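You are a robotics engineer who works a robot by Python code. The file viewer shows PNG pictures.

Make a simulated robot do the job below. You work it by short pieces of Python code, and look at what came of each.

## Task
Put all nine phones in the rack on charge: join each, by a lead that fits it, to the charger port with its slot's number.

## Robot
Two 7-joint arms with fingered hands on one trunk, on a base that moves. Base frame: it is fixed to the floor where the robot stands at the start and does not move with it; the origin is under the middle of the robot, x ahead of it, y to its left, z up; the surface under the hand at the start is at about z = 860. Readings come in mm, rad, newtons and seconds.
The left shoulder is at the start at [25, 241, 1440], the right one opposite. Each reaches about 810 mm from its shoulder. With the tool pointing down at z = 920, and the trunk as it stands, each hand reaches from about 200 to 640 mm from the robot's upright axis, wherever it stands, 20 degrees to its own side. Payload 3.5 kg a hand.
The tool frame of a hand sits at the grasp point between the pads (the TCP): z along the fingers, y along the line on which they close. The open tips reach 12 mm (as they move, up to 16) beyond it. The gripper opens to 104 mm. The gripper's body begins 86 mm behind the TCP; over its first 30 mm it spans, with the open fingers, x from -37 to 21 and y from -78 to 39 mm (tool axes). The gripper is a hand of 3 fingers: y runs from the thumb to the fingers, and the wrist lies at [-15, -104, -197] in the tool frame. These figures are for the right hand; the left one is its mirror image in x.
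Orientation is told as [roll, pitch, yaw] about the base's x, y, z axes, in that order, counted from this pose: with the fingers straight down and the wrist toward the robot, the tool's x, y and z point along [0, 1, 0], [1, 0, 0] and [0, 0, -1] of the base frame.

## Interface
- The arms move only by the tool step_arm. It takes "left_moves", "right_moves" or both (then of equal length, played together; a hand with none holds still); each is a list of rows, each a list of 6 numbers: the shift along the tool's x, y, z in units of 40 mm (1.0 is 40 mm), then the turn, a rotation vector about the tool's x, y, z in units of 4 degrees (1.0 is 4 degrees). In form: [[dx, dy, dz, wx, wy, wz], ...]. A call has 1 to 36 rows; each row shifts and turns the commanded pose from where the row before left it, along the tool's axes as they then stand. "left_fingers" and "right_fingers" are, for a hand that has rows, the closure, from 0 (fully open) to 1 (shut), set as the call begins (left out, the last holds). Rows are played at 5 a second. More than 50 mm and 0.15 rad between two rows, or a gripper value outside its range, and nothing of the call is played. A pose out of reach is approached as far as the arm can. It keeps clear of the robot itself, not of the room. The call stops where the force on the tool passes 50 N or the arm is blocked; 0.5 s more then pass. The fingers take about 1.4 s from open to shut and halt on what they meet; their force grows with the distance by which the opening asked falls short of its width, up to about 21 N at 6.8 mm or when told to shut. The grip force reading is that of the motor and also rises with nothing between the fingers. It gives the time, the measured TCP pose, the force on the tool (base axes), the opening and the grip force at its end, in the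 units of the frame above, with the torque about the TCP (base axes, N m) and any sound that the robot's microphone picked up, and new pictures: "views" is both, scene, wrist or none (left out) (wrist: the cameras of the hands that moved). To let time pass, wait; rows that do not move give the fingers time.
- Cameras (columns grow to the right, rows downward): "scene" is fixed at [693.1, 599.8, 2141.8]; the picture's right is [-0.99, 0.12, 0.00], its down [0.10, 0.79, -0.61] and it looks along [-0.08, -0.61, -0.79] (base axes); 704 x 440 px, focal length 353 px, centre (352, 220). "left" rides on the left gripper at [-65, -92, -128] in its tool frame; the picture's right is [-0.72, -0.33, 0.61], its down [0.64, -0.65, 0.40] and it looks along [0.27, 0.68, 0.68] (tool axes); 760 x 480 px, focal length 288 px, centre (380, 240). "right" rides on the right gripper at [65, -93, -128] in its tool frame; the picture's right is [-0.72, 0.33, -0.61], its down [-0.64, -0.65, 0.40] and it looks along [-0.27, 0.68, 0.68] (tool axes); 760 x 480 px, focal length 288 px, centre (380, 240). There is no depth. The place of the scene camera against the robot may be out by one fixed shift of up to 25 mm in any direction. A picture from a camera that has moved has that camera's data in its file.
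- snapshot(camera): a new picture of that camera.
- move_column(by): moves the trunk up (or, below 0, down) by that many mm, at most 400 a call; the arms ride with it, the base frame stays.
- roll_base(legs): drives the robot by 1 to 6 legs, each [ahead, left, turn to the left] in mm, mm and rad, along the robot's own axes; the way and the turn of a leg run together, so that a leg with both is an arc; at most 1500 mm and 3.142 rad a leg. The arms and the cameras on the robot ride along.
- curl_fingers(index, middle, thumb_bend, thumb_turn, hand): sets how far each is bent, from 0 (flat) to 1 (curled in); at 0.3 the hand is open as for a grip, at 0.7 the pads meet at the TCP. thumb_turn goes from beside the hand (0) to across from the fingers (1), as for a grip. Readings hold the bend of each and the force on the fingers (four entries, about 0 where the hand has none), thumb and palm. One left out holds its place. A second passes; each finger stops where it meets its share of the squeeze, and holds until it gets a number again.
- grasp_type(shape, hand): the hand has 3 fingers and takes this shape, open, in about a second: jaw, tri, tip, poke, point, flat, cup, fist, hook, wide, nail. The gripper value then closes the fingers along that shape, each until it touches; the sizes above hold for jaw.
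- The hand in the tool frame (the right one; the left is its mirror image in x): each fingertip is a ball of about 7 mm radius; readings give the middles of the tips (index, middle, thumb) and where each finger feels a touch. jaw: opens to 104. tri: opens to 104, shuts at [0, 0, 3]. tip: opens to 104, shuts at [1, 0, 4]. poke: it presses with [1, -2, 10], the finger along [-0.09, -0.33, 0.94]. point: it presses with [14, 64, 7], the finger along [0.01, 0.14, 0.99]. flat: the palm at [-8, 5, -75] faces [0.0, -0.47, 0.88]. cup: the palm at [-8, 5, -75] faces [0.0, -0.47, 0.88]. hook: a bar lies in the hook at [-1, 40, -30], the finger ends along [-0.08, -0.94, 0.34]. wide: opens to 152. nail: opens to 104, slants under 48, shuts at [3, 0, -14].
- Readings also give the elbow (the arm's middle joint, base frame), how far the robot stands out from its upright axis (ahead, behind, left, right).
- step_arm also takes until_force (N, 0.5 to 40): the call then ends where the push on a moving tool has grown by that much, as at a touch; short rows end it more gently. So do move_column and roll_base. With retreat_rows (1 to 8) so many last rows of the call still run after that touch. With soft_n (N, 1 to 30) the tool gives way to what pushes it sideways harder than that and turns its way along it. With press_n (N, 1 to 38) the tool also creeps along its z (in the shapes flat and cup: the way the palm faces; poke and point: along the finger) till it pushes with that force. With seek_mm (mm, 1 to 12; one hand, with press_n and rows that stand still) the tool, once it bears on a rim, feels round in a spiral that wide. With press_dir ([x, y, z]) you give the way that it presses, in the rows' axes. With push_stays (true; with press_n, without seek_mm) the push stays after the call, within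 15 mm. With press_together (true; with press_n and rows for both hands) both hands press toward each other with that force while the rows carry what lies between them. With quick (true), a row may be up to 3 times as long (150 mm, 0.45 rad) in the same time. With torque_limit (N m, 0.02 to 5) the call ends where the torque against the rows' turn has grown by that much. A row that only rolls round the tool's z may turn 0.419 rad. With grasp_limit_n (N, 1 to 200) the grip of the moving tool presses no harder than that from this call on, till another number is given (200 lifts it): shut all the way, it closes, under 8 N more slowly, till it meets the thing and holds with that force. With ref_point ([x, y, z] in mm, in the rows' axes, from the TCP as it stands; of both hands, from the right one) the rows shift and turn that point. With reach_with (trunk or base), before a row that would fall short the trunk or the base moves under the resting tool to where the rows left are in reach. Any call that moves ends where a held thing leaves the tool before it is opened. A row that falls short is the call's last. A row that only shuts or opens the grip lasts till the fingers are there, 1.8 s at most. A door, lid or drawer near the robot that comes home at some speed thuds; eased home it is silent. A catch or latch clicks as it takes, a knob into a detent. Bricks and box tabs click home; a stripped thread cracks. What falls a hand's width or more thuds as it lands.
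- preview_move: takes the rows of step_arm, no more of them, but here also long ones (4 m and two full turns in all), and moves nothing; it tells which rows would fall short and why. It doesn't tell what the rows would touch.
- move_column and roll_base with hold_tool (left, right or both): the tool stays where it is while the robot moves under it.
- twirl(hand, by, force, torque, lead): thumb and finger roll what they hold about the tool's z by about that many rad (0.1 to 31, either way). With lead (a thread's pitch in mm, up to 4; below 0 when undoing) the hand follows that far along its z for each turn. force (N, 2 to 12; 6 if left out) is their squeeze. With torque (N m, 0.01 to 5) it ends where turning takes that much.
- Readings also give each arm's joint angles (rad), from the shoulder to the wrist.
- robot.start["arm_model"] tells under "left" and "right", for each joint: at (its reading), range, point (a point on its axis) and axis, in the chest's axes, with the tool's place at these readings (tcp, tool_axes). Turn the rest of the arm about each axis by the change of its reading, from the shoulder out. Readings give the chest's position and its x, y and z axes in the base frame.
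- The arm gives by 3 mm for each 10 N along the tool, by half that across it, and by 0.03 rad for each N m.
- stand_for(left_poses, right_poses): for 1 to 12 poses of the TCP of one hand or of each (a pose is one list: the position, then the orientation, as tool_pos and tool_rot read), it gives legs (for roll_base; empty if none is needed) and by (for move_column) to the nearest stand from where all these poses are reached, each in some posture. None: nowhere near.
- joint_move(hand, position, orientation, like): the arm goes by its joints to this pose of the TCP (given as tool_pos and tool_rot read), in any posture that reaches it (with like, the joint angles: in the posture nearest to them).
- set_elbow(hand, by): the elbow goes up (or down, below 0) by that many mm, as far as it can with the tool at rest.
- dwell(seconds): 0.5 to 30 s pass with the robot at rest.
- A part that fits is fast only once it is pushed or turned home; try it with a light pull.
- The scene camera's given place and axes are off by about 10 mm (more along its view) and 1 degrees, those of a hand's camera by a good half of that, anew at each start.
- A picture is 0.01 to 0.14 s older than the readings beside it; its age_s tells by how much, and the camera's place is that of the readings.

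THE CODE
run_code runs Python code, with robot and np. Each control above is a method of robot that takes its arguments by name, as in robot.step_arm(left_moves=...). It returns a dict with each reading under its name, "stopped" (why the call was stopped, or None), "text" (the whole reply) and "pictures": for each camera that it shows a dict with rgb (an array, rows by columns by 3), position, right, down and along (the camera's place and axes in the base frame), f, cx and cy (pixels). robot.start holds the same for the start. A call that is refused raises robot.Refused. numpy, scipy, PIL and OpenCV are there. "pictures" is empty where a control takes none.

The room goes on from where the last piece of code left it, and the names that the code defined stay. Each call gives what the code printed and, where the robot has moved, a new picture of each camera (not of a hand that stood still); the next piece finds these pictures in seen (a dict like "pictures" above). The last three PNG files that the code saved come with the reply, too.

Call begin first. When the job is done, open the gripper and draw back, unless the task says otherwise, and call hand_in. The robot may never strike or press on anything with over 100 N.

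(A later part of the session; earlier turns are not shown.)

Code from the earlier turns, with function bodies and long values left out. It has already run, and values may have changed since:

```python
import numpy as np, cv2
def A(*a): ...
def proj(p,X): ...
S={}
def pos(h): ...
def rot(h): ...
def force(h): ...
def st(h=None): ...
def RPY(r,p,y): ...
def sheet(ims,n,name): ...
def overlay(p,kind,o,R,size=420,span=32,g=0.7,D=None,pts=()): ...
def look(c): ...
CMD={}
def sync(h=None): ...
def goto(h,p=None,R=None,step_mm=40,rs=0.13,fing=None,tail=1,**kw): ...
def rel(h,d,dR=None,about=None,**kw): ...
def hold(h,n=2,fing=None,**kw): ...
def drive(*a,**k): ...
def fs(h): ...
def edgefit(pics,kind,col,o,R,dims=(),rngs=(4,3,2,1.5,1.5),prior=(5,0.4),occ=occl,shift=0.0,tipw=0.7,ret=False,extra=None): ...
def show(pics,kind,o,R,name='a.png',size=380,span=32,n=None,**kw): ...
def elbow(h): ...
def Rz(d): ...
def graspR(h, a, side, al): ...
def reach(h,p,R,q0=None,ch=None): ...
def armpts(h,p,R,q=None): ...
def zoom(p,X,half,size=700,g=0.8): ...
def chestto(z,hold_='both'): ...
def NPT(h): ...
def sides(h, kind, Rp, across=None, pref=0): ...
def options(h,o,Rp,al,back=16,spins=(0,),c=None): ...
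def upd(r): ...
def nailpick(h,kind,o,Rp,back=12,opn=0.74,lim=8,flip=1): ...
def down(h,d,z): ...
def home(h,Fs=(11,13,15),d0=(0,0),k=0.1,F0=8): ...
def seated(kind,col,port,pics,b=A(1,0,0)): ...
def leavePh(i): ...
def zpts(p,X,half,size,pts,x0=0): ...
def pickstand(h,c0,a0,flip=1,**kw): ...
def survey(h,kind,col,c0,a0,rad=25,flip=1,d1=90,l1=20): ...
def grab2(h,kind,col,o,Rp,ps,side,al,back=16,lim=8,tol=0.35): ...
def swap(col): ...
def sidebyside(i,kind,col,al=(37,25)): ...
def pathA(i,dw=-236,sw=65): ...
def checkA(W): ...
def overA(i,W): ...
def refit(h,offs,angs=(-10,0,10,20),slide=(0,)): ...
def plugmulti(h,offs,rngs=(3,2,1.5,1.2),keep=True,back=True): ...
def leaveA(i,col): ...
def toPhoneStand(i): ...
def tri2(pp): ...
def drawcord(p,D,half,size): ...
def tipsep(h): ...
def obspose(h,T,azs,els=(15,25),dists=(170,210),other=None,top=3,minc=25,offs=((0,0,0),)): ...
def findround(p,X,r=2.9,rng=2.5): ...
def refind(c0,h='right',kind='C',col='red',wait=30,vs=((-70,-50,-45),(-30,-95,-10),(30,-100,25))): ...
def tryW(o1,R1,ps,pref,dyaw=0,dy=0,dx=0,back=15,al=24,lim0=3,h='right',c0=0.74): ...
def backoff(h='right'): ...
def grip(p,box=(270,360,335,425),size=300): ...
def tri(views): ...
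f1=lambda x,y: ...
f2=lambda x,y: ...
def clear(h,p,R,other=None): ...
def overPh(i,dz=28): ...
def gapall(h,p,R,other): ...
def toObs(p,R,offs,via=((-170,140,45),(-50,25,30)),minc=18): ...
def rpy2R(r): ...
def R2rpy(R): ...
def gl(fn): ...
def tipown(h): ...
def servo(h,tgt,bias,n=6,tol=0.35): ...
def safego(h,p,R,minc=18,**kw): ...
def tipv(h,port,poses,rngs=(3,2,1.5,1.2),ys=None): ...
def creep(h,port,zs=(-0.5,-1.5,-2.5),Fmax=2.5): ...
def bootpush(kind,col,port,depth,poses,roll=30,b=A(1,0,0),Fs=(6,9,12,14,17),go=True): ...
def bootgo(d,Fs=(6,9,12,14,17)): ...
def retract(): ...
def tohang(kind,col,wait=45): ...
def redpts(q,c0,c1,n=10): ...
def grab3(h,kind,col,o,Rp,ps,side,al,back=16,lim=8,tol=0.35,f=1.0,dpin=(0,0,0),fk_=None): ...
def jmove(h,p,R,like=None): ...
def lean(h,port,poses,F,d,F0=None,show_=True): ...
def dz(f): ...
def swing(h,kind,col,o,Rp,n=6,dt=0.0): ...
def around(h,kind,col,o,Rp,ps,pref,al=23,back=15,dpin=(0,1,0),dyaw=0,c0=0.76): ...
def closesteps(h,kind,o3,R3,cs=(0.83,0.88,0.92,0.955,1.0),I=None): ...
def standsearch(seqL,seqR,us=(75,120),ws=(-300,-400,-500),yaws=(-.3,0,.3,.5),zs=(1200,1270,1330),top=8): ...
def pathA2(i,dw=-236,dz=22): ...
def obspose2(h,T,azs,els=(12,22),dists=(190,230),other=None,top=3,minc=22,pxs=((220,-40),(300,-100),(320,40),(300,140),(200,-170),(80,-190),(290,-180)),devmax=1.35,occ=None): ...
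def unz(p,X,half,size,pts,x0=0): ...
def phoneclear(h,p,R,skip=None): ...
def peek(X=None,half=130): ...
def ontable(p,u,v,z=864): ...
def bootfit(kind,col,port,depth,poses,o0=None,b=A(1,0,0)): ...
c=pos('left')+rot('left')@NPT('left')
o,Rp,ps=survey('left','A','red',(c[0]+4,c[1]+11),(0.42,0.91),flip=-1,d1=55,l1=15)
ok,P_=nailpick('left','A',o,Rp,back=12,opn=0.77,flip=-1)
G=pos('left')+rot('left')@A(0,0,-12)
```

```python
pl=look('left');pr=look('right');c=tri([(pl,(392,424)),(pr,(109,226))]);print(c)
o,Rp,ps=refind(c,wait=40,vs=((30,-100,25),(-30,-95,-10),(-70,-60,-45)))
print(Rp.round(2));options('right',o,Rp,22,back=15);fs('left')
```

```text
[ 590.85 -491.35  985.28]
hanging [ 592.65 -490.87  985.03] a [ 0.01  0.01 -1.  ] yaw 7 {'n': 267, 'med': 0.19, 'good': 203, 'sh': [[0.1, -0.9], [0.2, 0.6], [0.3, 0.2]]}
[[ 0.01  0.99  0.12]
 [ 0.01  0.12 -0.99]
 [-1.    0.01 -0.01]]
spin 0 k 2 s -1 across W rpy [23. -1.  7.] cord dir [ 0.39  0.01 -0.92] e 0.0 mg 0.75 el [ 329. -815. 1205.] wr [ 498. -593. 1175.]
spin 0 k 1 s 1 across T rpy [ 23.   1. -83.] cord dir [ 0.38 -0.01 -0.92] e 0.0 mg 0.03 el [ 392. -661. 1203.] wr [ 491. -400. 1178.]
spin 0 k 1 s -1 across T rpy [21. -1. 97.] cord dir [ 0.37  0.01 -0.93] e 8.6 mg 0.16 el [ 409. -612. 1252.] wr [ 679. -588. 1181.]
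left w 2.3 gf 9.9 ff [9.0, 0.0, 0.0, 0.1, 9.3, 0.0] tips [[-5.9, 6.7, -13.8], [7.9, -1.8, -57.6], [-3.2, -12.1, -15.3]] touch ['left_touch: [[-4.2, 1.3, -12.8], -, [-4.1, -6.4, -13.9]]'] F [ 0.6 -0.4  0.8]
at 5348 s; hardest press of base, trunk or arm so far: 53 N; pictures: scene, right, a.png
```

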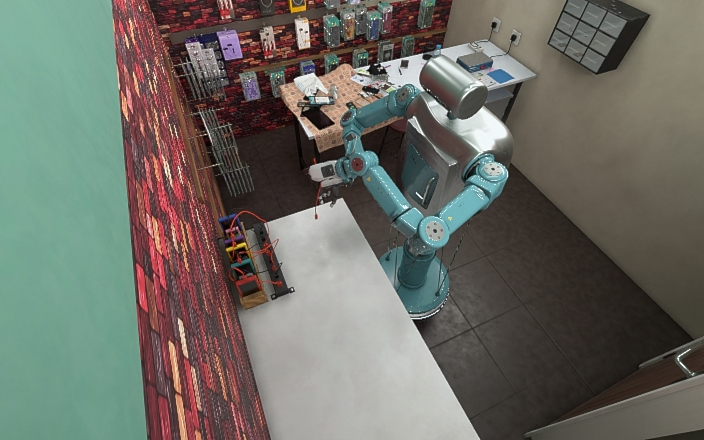

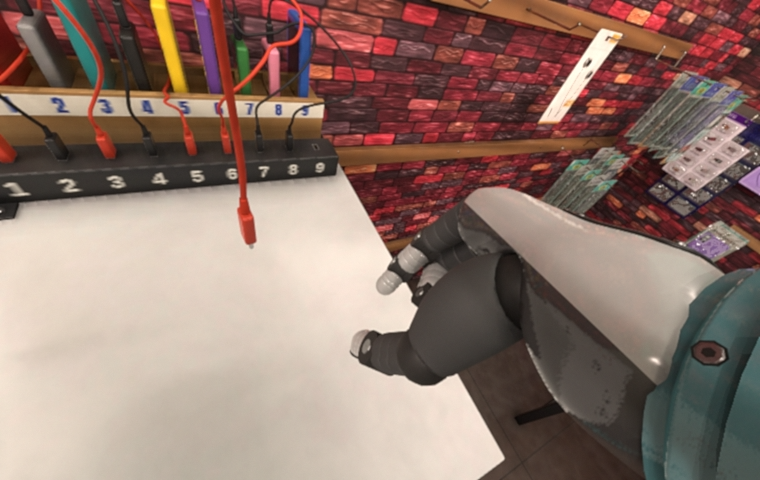

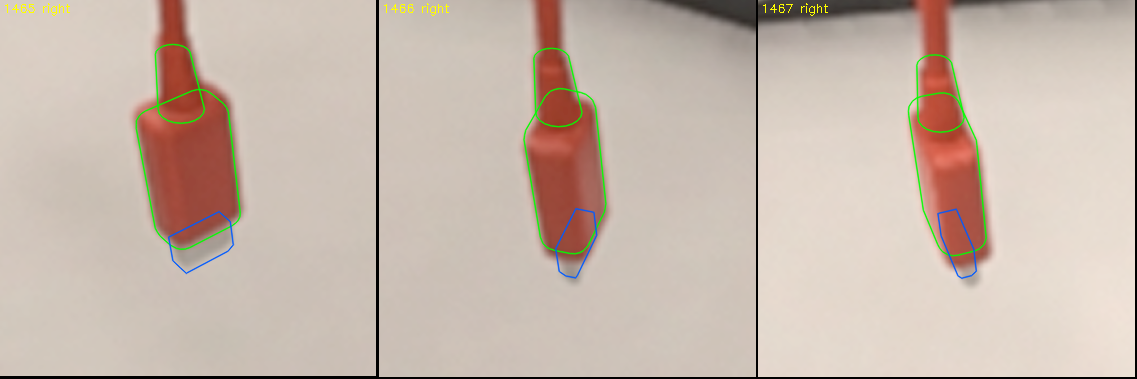

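```python
o,Rp,ps=refind(o,wait=50,vs=((30,-100,25),(-30,-95,-10),(-70,-60,-45)))
swing('right','C2','red',o,Rp)
o2,R2=tryW(o,Rp,ps,7,dyaw=3,dy=1.0,dx=2.0,al=22);fs('left')
```

```text
hanging [ 588.54 -492.19  983.26] a [ 0.    0.01 -1.  ] yaw -170 {'n': 186, 'med': 0.16, 'good': 161, 'sh': [[-0.6, 0.3], [1.1, -0.2], [-0.6, 0.1]]}
swing px [0.3  1.69]
grasp yaw 10
[ 588.57 -492.17  983.25] [ 0.    0.01 -1.  ] yaw -170 {'n': 229, 'med': 0.19, 'good': 187, 'sh': [[-0.7, 0.3], [1.1, -0.2], [-0.6, 0.1], [-0.0, -0.0], [0.0, -0.0]]}
grasp yaw 10
off [-0.49  0.14  0.53] moved [ 0.4 -0.5  0.2] {'n': 21, 'med': 0.08, 'good': 18}
poor fit
left w 2.9 gf 10.1 ff [9.0, 0.0, 0.0, 0.0, 9.0, 0.0] tips [[-6.8, 5.6, -13.7], [7.9, -1.8, -57.6], [-4.6, -11.7, -14.7]] touch ['left_touch: [[-7.0, 3.0, -12.6], -, [-4.6, -6.6, -12.6]]'] F [ 0.3 -0.1  0. ]
at 5419 s; hardest press of base, trunk or arm so far: 53 N; pictures: scene, right, a.png
```

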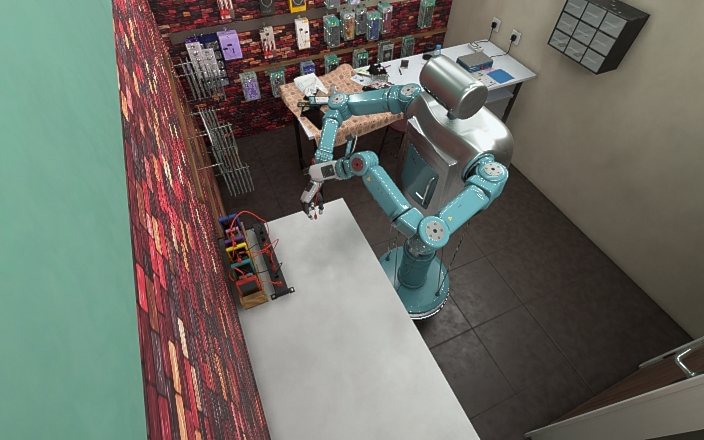

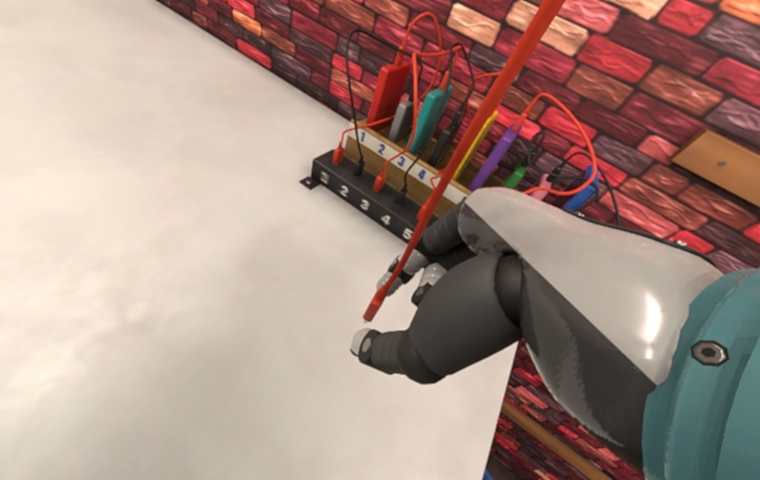

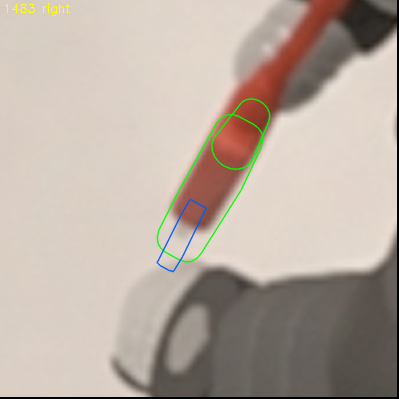

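```python
I=[];X=[]
G=o2-12*R2[:,0]
def redc(p,G,half=16):
    c=proj(p,G);x0,y0=int(c[0])-half,int(c[1])-half;im=p['rgb'][y0:y0+2*half+10,x0:x0+2*half].astype(float);m=np.clip((im[...,0]-im[...,1])/50,0,1)
    yy,xx=np.mgrid[:m.shape[0],:m.shape[1]];ys=m.sum(1);k=np.where(ys>2.5)[0].max()
    return x0+(m*xx).sum()/m.sum(),y0+k+min(1,ys[k+1]/max(ys[k],1e-3))
for k in range(10):
    hold('right',1);b=look('right');X.append((*redc(b,G),S['time'] if 'time' in S else 0))
    if k%2==0:I.append(overlay(b,'C2',o2,R2,size=300,span=28))
print(np.array(X).round(2));sheet(I,5,'a.png')
```

```text
Traceback (most recent call last):
  File "code439", line 8, in <module>
    hold('right',1);b=look('right');X.append((*redc(b,G),S['time'] if 'time' in S else 0))
                                               ~~~~^^^^^
  File "code439", line 6, in redc
    return x0+(m*xx).sum()/m.sum(),y0+k+min(1,ys[k+1]/max(ys[k],1e-3))
                                              ~~^^^^^
IndexError: index 42 is out of bounds for axis 0 with size 42
at 5419 s; hardest press of base, trunk or arm so far: 53 N; pictures: scene
```

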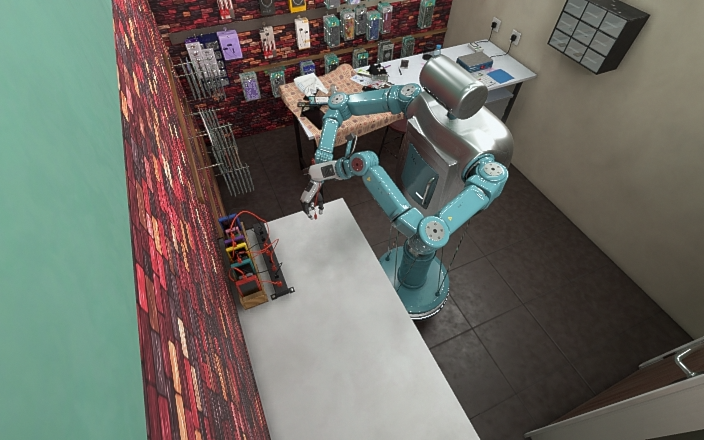

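```python
I=[]
for k in range(10):
    hold('right',1);b=look('right');I.append(overlay(b,'C2',o2,R2,size=300,span=28))
sheet(I,5,'a.png')
```

```text
at 5423 s; hardest press of base, trunk or arm so far: 53 N; pictures: scene, a.png
```

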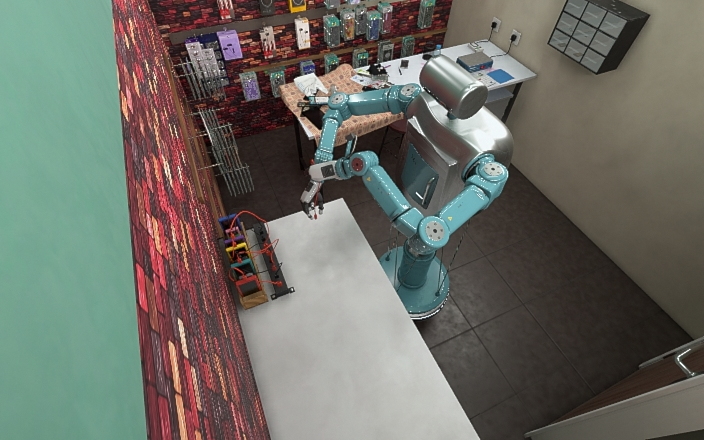

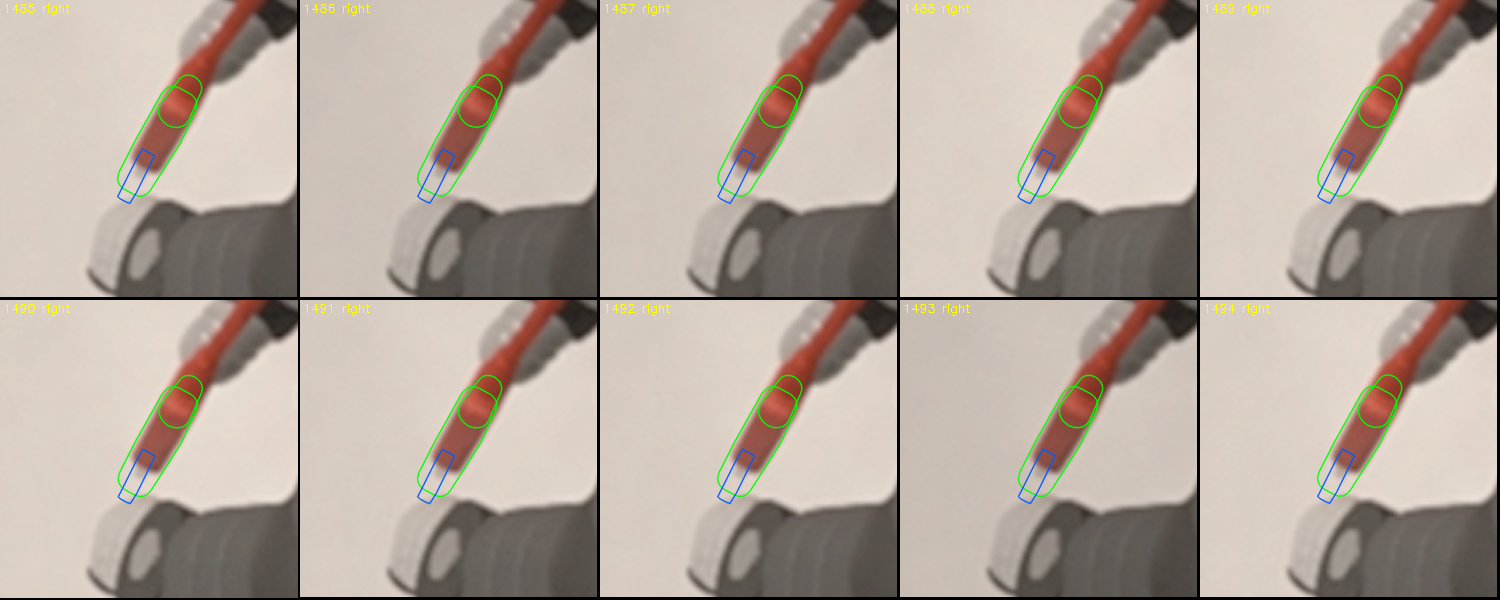

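```python
last=look('right')
s_=sides('right','C',R2,across='W',pref=7);rel('right',-s_*25+A(3,0,0),step_mm=4,tail=4);v1=look('right');rel('right',-s_*40,step_mm=10,tail=2)
o,Rp,ps=refind(A(594,-491,984),wait=20,vs=((30,-100,25),(-30,-95,-10),(-70,-60,-45)))
o,Rp,info=edgefit(ps+[v1,last],'C2','red',o,Rp,prior=(4,0.15),rngs=(7,5,3,2,1.5,1.2),shift=0.3);print(o,Rp.round(2),info)
show(ps+[v1,last],'C2',o,Rp,size=340,span=30)
```

```text
grasp yaw 10
hanging [ 593.72 -491.69  984.54] a [ 0.  0. -1.] yaw -172 {'n': 288, 'med': 0.15, 'good': 262, 'sh': [[-0.3, 0.2], [0.2, -0.1], [-0.1, -0.1]]}
[ 593.71 -491.71  984.49] [[ 0.   -0.99 -0.14]
 [ 0.   -0.14  0.99]
 [-1.   -0.    0.  ]] {'n': 405, 'med': 0.18, 'good': 337, 'sh': [[-0.3, 0.1], [0.2, -0.2], [-0.1, -0.2], [-0.1, 0.2], [0.2, 0.1]]}
at 5453 s; hardest press of base, trunk or arm so far: 53 N; pictures: scene, right, a.png
```

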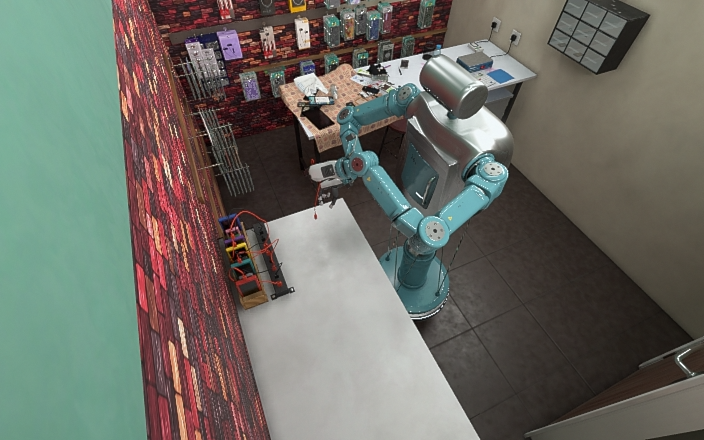

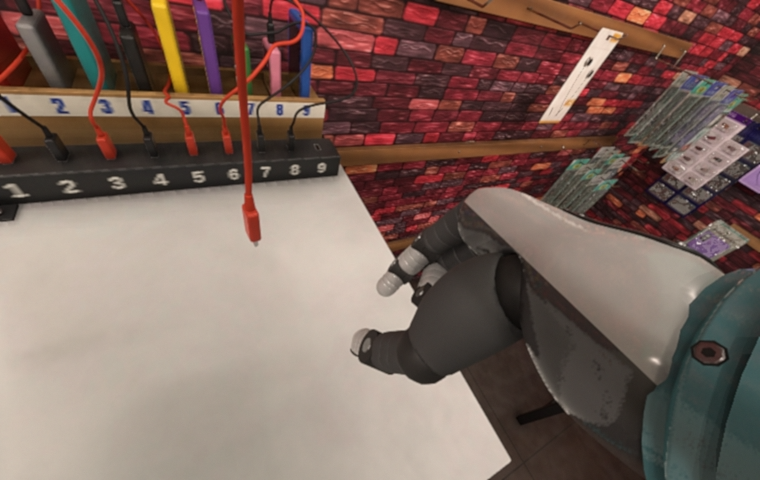

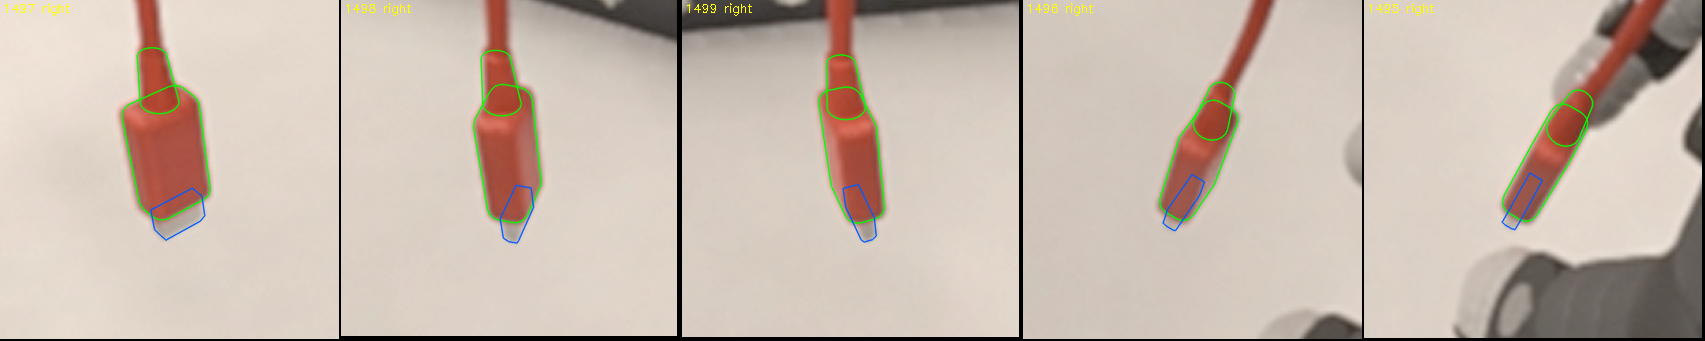

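```python
o2,R2=tryW(o,Rp,ps,7,dyaw=3,dy=1.0,dx=1.7,al=22);fs('left')
```

```text
grasp yaw 8
[ 593.72 -491.54  984.4 ] [ 0.    0.01 -1.  ] yaw -172 {'n': 361, 'med': 0.16, 'good': 302, 'sh': [[-0.3, 0.2], [0.4, -0.2], [0.1, -0.2], [-0.0, 0.1], [-0.4, -0.1]]}
grasp yaw 8
off [-0.03  0.1   0.42] moved [-0.2  0.1 -0.3] {'n': 45, 'med': 0.19, 'good': 38}
right w 0.2 gf 3.3 ff [3.7, 0.0, 0.0, 0.0, 3.7, 0.0] tips [[2.1, 4.3, 3.1], [-9.7, -3.3, -52.1], [0.6, -10.7, 3.8]] touch ['right_touch: [[1.4, 3.6, 4.3], -, [0.0, -8.5, 4.3]]'] F [-0.1  0.2  0.6]
tipsep 15.091056954368703
left w 2.4 gf 9.7 ff [8.5, 0.0, 0.1, 0.2, 8.5, 0.1] tips [[-4.3, 6.5, -13.8], [7.9, -1.8, -57.6], [-3.0, -12.0, -14.6]] touch ['left_touch: [[-2.0, 1.9, -12.7], -, [-2.8, -5.3, -12.1]]'] F [-0.   0.2 -1. ]
at 5465 s; hardest press of base, trunk or arm so far: 53 N; pictures: scene, right, a.png
```

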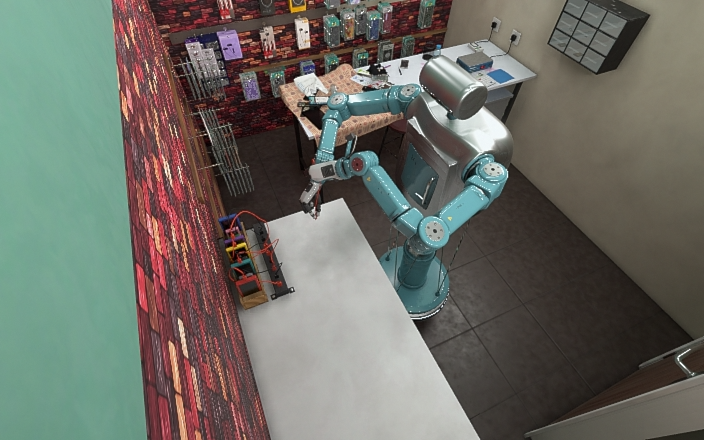

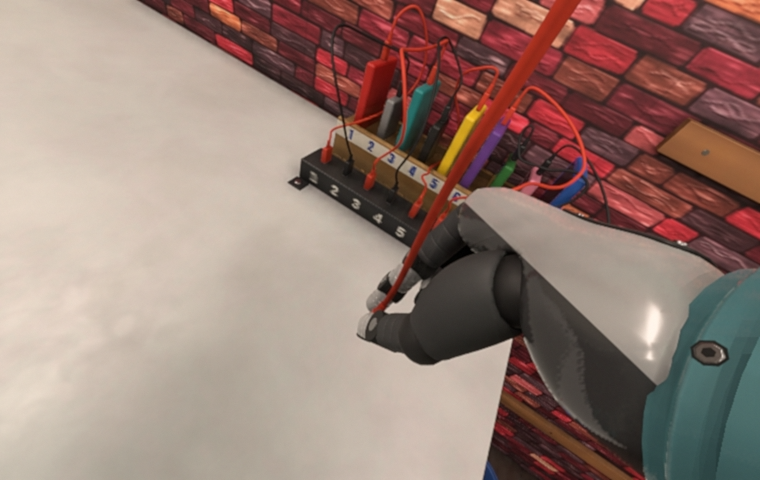

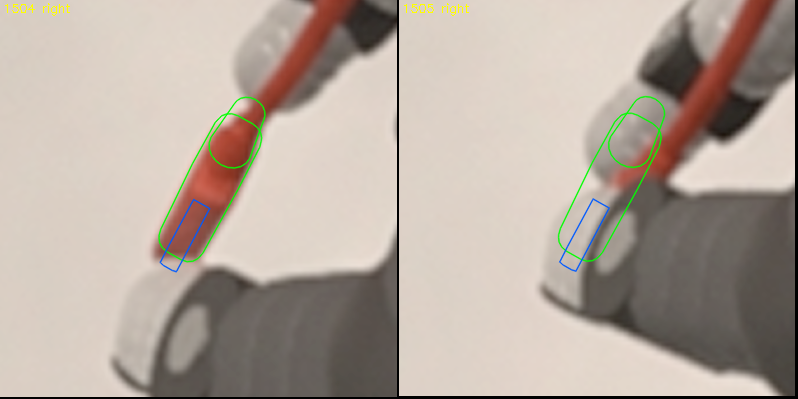

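```python
backoff('right')
def watch(h,n=8,dt=3):
    for k in range(n):
        upd(robot.dwell(seconds=dt));T=np.array(S[h+'_fingertips']);print(T[0],T[2],np.round(S[h+'_finger forces'][0],1),pos(h).round(1))
watch('left')
```

```text
[ -4.3   6.5 -13.8] [ -3.  -12.  -14.6] 8.4 [ 589.  -447.9 1288.9]
[ -4.3   6.5 -13.8] [ -3.  -12.  -14.6] 8.5 [ 589.  -447.9 1288.9]
[ -4.3   6.5 -13.8] [ -3.  -12.  -14.6] 8.5 [ 589.  -447.9 1288.9]
[ -4.3   6.5 -13.8] [ -2.9 -11.8 -15.7] 8.4 [ 589.  -447.9 1289. ]
[ -5.9   5.6 -13.3] [ -2.9 -11.8 -15.7] 8.5 [ 589.  -447.9 1288.9]
[ -6.    6.2 -12.5] [ -5.3 -11.9 -14.8] 9.0 [ 589.  -447.9 1288.9]
[ -6.    6.2 -12.5] [ -5.3 -11.9 -14.8] 9.0 [ 589.  -447.9 1288.9]
[ -6.    6.2 -12.5] [ -5.3 -11.9 -14.8] 9.0 [ 589.  -447.9 1288.9]
at 5493 s; hardest press of base, trunk or arm so far: 53 N; pictures: scene, right
```

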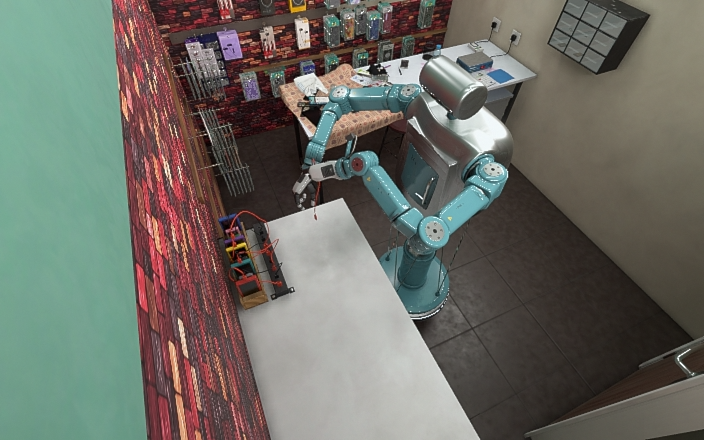

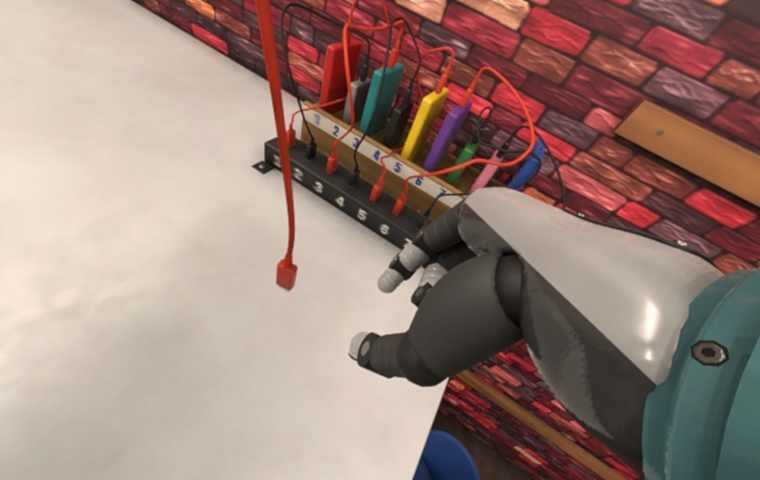

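```python
hold('left',3,1.0,grasp_limit_n=7)
watch('left',n=14,dt=5)
```

```text
[ -4.2   5.9 -13.8] [ -2.7 -12.  -14.7] 6.5 [ 589.  -447.9 1288.9]
[ -4.2   5.9 -13.8] [ -2.7 -12.  -14.7] 6.4 [ 589.  -447.9 1288.9]
[ -4.2   5.9 -13.8] [ -2.7 -12.  -14.7] 6.2 [ 589.  -447.9 1288.9]
[ -4.2   5.9 -13.8] [ -2.7 -12.  -14.7] 6.2 [ 589.  -447.9 1288.9]
[ -4.2   5.9 -13.8] [ -2.7 -12.  -14.7] 6.2 [ 589.  -447.9 1288.9]
[ -4.2   5.9 -13.8] [ -2.7 -12.  -14.7] 6.2 [ 589.  -447.9 1288.9]
[ -3.5   6.  -15.5] [ -1.7 -12.3 -15.4] 6.3 [ 589.  -447.9 1288.9]
[ -4.6   5.9 -14.3] [ -3.4 -12.6 -14.7] 6.3 [ 589.  -447.9 1288.9]
[ -4.3   7.6 -13.2] [ -3.4 -12.6 -14.7] 5.7 [ 589.  -447.9 1288.9]
[ -5.    6.1 -14.1] [ -4.1 -11.7 -14.9] 6.1 [ 589.  -447.9 1288.9]
[ -5.    6.1 -14.1] [ -4.1 -11.7 -14.9] 5.9 [ 589.  -447.9 1288.9]
[ -5.    6.1 -14.1] [ -4.1 -11.7 -14.9] 5.9 [ 589.  -447.9 1288.9]
[ -5.    6.1 -14.1] [ -4.1 -11.7 -14.9] 6.1 [ 589.  -447.9 1288.9]
[ -5.    6.1 -14.1] [ -4.1 -11.7 -14.9] 6.0 [ 589.  -447.9 1288.9]
at 5564 s; hardest press of base, trunk or arm so far: 53 N; pictures: scene
```

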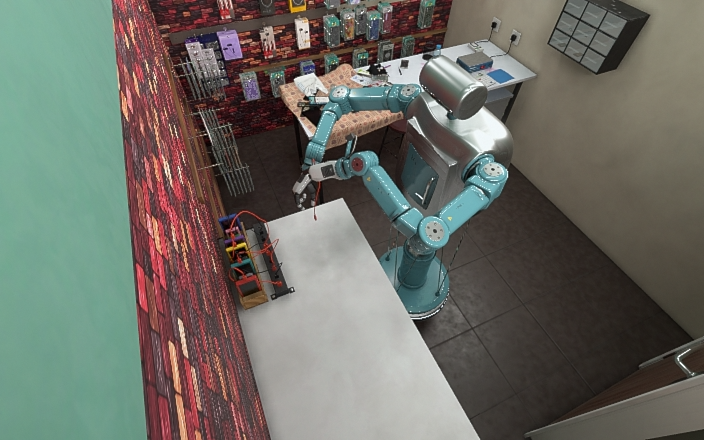

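```python
o,Rp,ps=refind(A(594,-491,984),wait=10,vs=((30,-100,25),(-30,-95,-10),(-70,-60,-45)))
swing('right','C2','red',o,Rp);fs('left');options('right',o,Rp,22,back=15)
```

```text
goto off right [ 2.2   3.89 -2.4 ] [-0.01  0.   -0.  ]
hanging [ 596.01 -490.47  980.35] a [ 0.01  0.02 -1.  ] yaw -79 {'n': 300, 'med': 0.12, 'good': 286, 'sh': [[-0.2, 0.0], [0.2, -0.1], [-0.0, -0.0]]}
swing px [0.11 0.14]
left w 2.9 gf 7.5 ff [5.9, 0.0, 0.0, 0.0, 6.1, 0.0] tips [[-5.0, 6.1, -14.1], [7.9, -1.8, -57.6], [-4.1, -11.7, -14.9]] touch ['left_touch: [[-4.5, 2.2, -13.2], -, [-4.0, -5.8, -13.7]]'] F [ 0.2 -0.3 -0.5]
spin 0 k 2 s 1 across W rpy [ 21.  -1. 101.] cord dir [ 0.36  0.02 -0.93] e 15.9 mg 0.16 el [ 409. -609. 1251.] wr [ 678. -584. 1180.]
spin 0 k 2 s -1 across W rpy [ 23.   1. -79.] cord dir [ 0.39 -0.02 -0.92] e 0.0 mg 0.03 el [ 377. -666. 1175.] wr [ 488. -409. 1174.]
spin 0 k 1 s -1 across T rpy [23. -1. 11.] cord dir [ 0.39  0.01 -0.92] e 0.0 mg 0.8 el [ 342. -816. 1236.] wr [ 508. -601. 1169.]
at 5581 s; hardest press of base, trunk or arm so far: 53 N; pictures: scene, right, a.png
```

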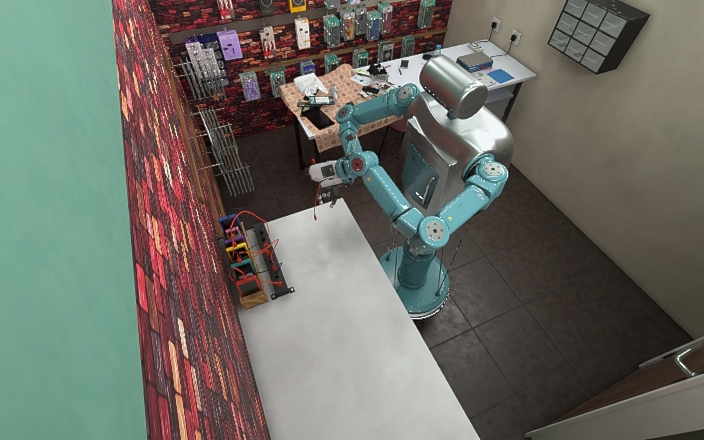

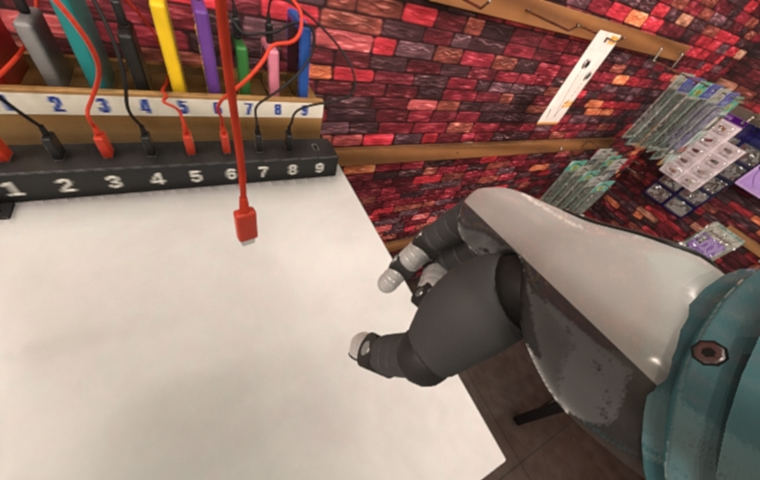

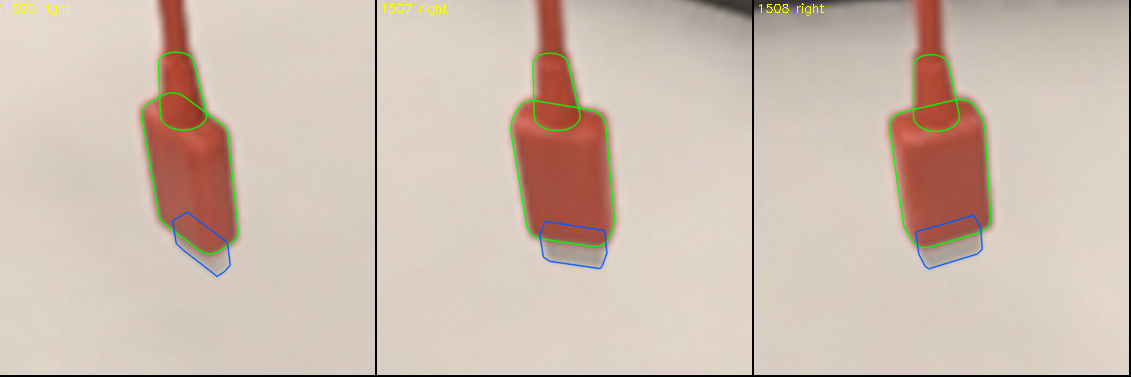

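```python
pl_=pos('left')
for sp in(35,50,65,-45,-60,-75):
    Z=Rz(sp);Rl=Z@rot('left');o_=A(592,-485,o[2]);p_=o_-Z@(o-pl_);Rp_=Z@Rp
    rl=reach('left',p_,Rl);s_=sides('right','C',Rp_,across='W',pref=15);R=graspR('right',Rp_[:,0],s_,22);G=o_-15*Rp_[:,0];rr=reach('right',G,R)
    print(sp,p_.round(),'L',rl['e'],rl['mg'],rl['q'],'R',rr['e'],rr['mg'],rr['q'],'clear',round(clear('right',G,R,armpts('left',p_,Rl,rl['q']))))
```

```text
grasp yaw -44
35 [ 562. -454. 1289.] L 0.0 0.24 [ 1.62  0.18 -1.27  1.93  0.68 -1.76  2.39] R 0.0 0.4 [ 1.03  0.46 -1.36  1.81  0.32 -1.61  2.16] clear 81
grasp yaw -29
50 [ 555. -463. 1289.] L 0.0 0.03 [ 1.71  0.01 -1.35  1.82  0.71 -1.98  2.65] R 0.0 0.63 [ 1.06  0.57 -1.39  1.85  0.38 -1.37  1.97] clear 81
grasp yaw -14
65 [ 550. -473. 1289.] L 1.0 0.03 [ 1.95 -0.15 -1.56  1.6   1.02 -1.98  2.97] R 0.0 0.67 [ 1.1   0.66 -1.43  1.84  0.49 -1.12  1.74] clear 81
grasp yaw 56
-45 [ 617. -450. 1289.] L 0.0 0.47 [ 1.55  0.06 -0.88  0.78  1.77 -1.37  0.13] R 0.0 0.95 [ 1.17  0.55 -1.31  1.21  1.82 -0.96 -0.44] clear 120
grasp yaw 41
-60 [ 625. -458. 1289.] L 22.0 0.16 [ 1.73 -0.15 -1.03  0.2   2.03 -1.53 -0.33] R 0.0 1.05 [ 1.12  0.65 -1.31  1.43  1.56 -0.79  0.  ] clear 120
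grasp yaw 26
-75 [ 631. -467. 1289.] L 58.8 0.16 [ 1.72 -0.18 -0.93  0.2   1.94 -1.61 -0.46] R 0.0 0.91 [ 1.22  0.72 -1.52  1.61  1.22 -0.63  0.62] clear 120
at 5581 s; hardest press of base, trunk or arm so far: 53 N; pictures: none, as the robot has not moved
```

```python
Z=Rz(-45);Rl=Z@CMD['left'][1];p_=A(592,-485,o[2])-Z@(o-CMD['left'][0])
goto('left',p_,Rl,step_mm=2,rs=0.03);fs('left')
upd(robot.dwell(seconds=30))
o,Rp,ps=refind(A(592,-485,980),wait=35,vs=((30,-100,25),(-30,-95,-10),(-70,-60,-45)))
swing('right','C2','red',o,Rp);fs('left');options('right',o,Rp,22,back=15)
```

```text
left w 2.9 gf 6.5 ff [6.0, 0.1, 0.1, 0.0, 6.0, 0.0] tips [[-5.0, 6.1, -14.1], [7.9, -1.8, -57.6], [-4.1, -11.7, -14.9]] touch ['left_touch: [[-5.6, 1.9, -13.7], -, [-4.9, -5.4, -14.3]]'] F [-0.6  1.3  0.1]
hanging [ 592.33 -485.13  978.32] a [ 0.03  0.01 -1.  ] yaw -129 {'n': 278, 'med': 0.17, 'good': 236, 'sh': [[-0.1, -0.0], [-0.0, -0.3], [0.3, 0.2]]}
swing px [0.15 0.12]
left w 2.9 gf 7.0 ff [6.2, 0.1, 0.0, 0.1, 6.1, 0.0] tips [[-3.8, 6.0, -13.5], [7.9, -1.8, -57.6], [-2.8, -12.5, -14.4]] touch ['left_touch: [[-2.5, 0.7, -12.7], -, [-2.8, -6.4, -14.1]]'] F [0.  0.4 0. ]
spin 0 k 2 s 1 across W rpy [21. -2. 51.] cord dir [ 0.36  0.03 -0.93] e 0.0 mg 0.92 el [ 368. -779. 1239.] wr [ 590. -624. 1169.]
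spin 0 k 1 s -1 across T rpy [ 24.  -1. -39.] cord dir [ 0.4   0.01 -0.92] e 0.0 mg 0.49 el [ 357. -754. 1187.] wr [ 451. -491. 1167.]
at 5661 s; hardest press of base, trunk or arm so far: 53 N; pictures: scene, right, left, a.png
```

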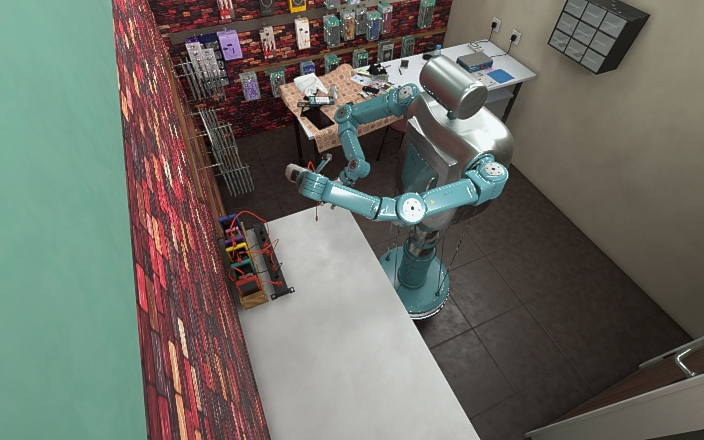

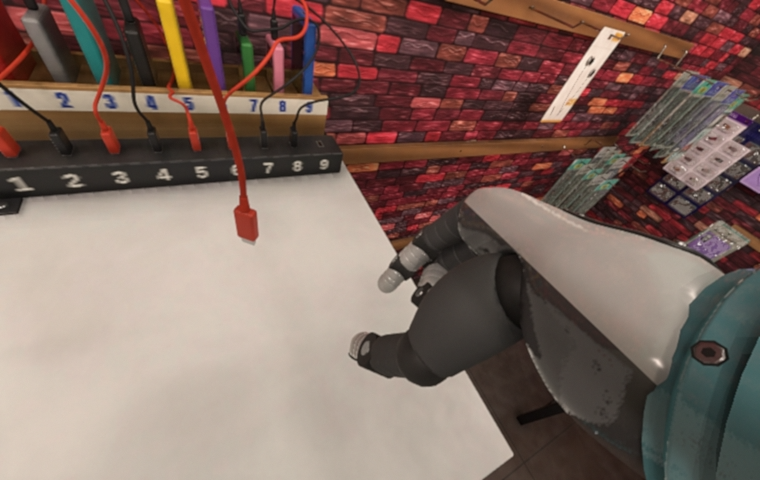

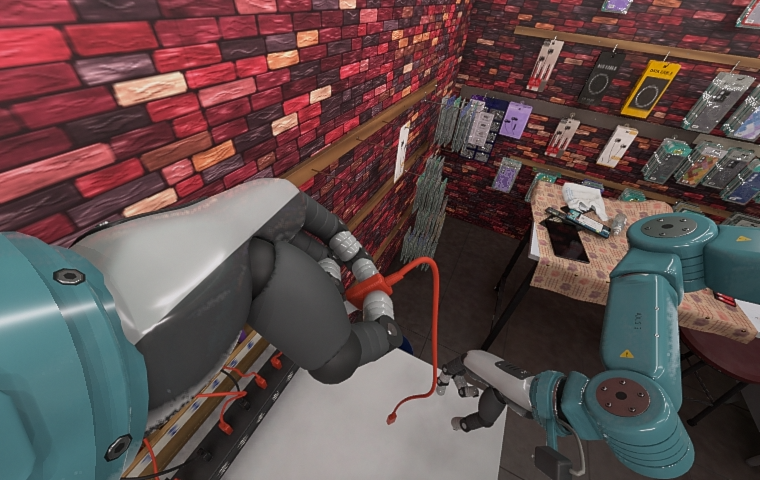

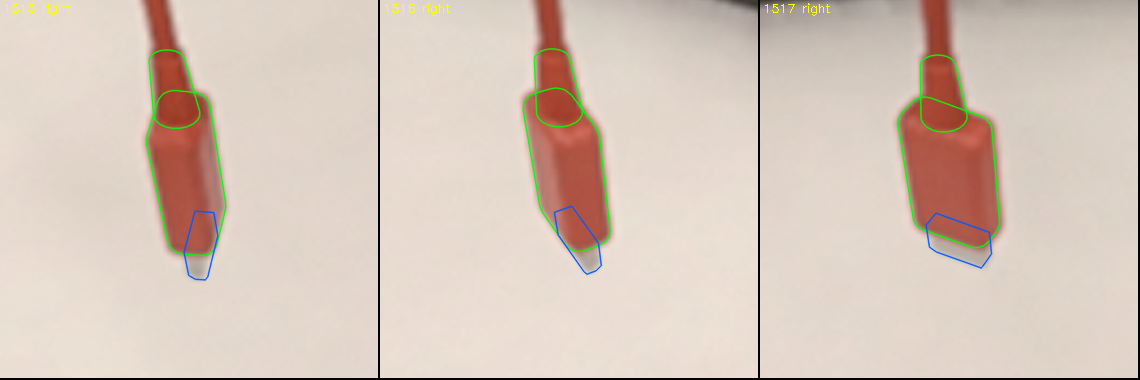

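```python
T0=np.array(S['left_fingertips'])
s_=sides('right','C',Rp,across='W',pref=51);R=graspR('right',Rp[:,0],s_,22)
goto('right',o-15*Rp[:,0]-s_*95+A(-25,0,10),RPY(24,0,30),step_mm=20,tail=0)
o3,R3,b=around('right','C2','red',o,Rp,ps,51,al=22,back=14.5,dpin=(1.5,0.8,0),dyaw=2,c0=0.75)
print(np.array(S['left_fingertips'])-T0)
sheet([overlay(b,'C2',o3,R3,size=600,span=28)],1,'a.png')
```

```text
grasp yaw 51
grasp yaw 51
[ 592.4  -484.97  978.28] [ 0.03  0.02 -1.  ] {'n': 378, 'med': 0.19, 'good': 302, 'sh': [[-0.1, 0.1], [0.1, -0.2], [0.6, 0.2], [0.0, -0.1], [-0.1, -0.3]]}
grasp yaw 51
off [-0.34 -0.29  0.36] moved [ 0.2  0.  -0.2] {'n': 40, 'med': 0.26, 'good': 30}
[[0. 0. 0.]
 [0. 0. 0.]
 [0. 0. 0.]]
at 5673 s; hardest press of base, trunk or arm so far: 53 N; pictures: scene, right, a.png
```

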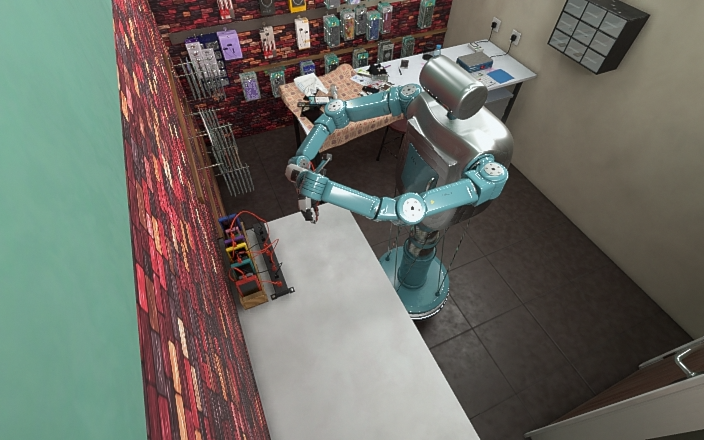

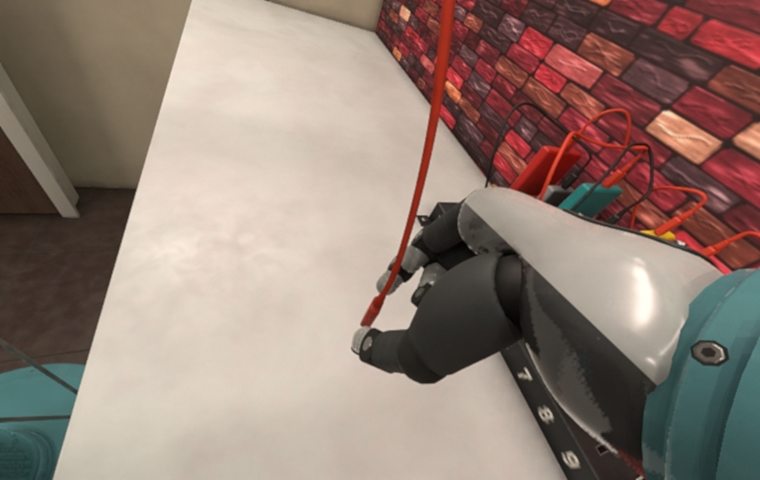

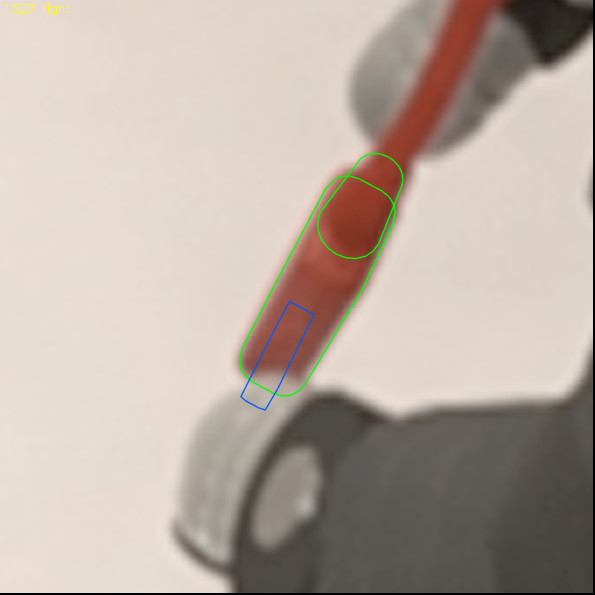

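```python
closesteps('right','C2',o3,R3,cs=(1.0,),I=[overlay(b,'C2',o3,R3,size=380,span=28)]);fs('right')
```

```text
1.0 sep 22.6 [2.4 0.  0.1 0.  2.5 0.1] [[0.6, 10.9, 4.1], [0.9, -11.7, 3.1]]
right w 7.6 gf 3.2 ff [2.4, 0.0, 0.1, 0.0, 2.5, 0.1] tips [[0.6, 10.9, 4.1], [-9.1, -2.9, -52.8], [0.9, -11.7, 3.1]] touch ['right_touch: [[1.7, 6.4, 4.3], -, [1.2, -5.4, 3.5]]'] F [-0.4  0.  -0.5]
at 5675 s; hardest press of base, trunk or arm so far: 53 N; pictures: scene, right, a.png
```

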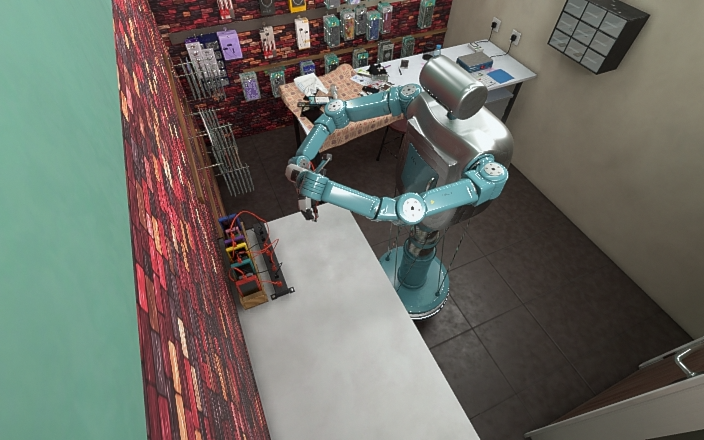

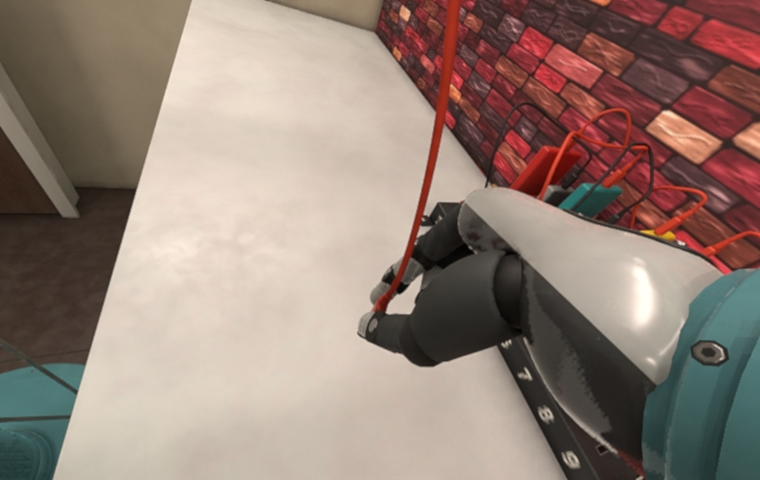

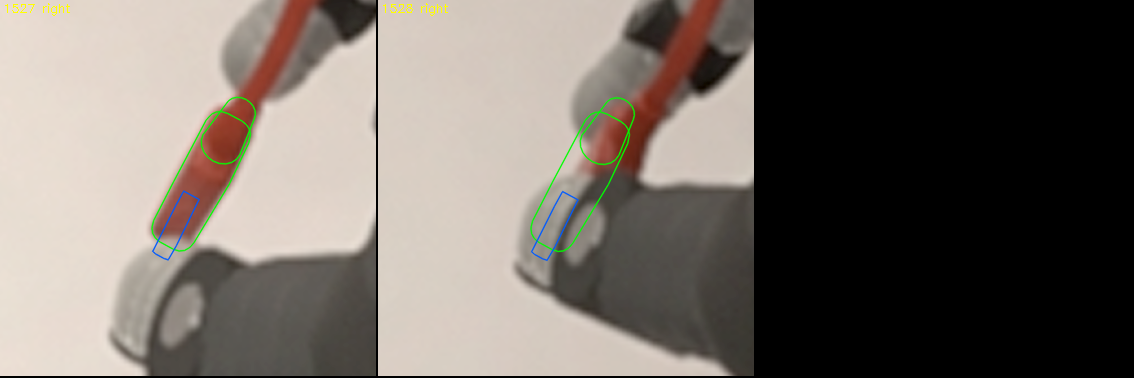

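```python
I=[]
for L in(4.5,6,7.5):
    hold('right',4,1.0,grasp_limit_n=L);p1=look('right');I.append(overlay(p1,'C2',o3,R3,size=380,span=28));print(L,round(tipsep('right'),1),np.round(S['right_finger forces'],1))
    if tipsep('right')<18:break
upd(robot.dwell(seconds=10));p1=look('right');I.append(overlay(p1,'C2',o3,R3,size=380,span=28));fs('right');print(tipsep('right'))
sheet(I,4,'a.png')
```

```text
4.5 22.0 [4.5 0.  0.  0.1 4.5 0. ]
6 21.3 [5.9 0.  0.  0.  5.9 0. ]
7.5 20.4 [6.8 0.  0.  0.  6.8 0. ]
right w 5.5 gf 7.8 ff [7.0, 0.1, 0.0, 0.0, 7.0, 0.0] tips [[2.5, 10.0, 3.6], [-8.6, -0.8, -58.4], [1.0, -10.3, 2.4]] touch ['right_touch: [[2.2, 5.6, 3.7], -, [0.8, -6.2, 2.9]]'] F [ 0.2  0.1 -0.5]
20.390684147423794
at 5687 s; hardest press of base, trunk or arm so far: 53 N; pictures: scene, a.png
```

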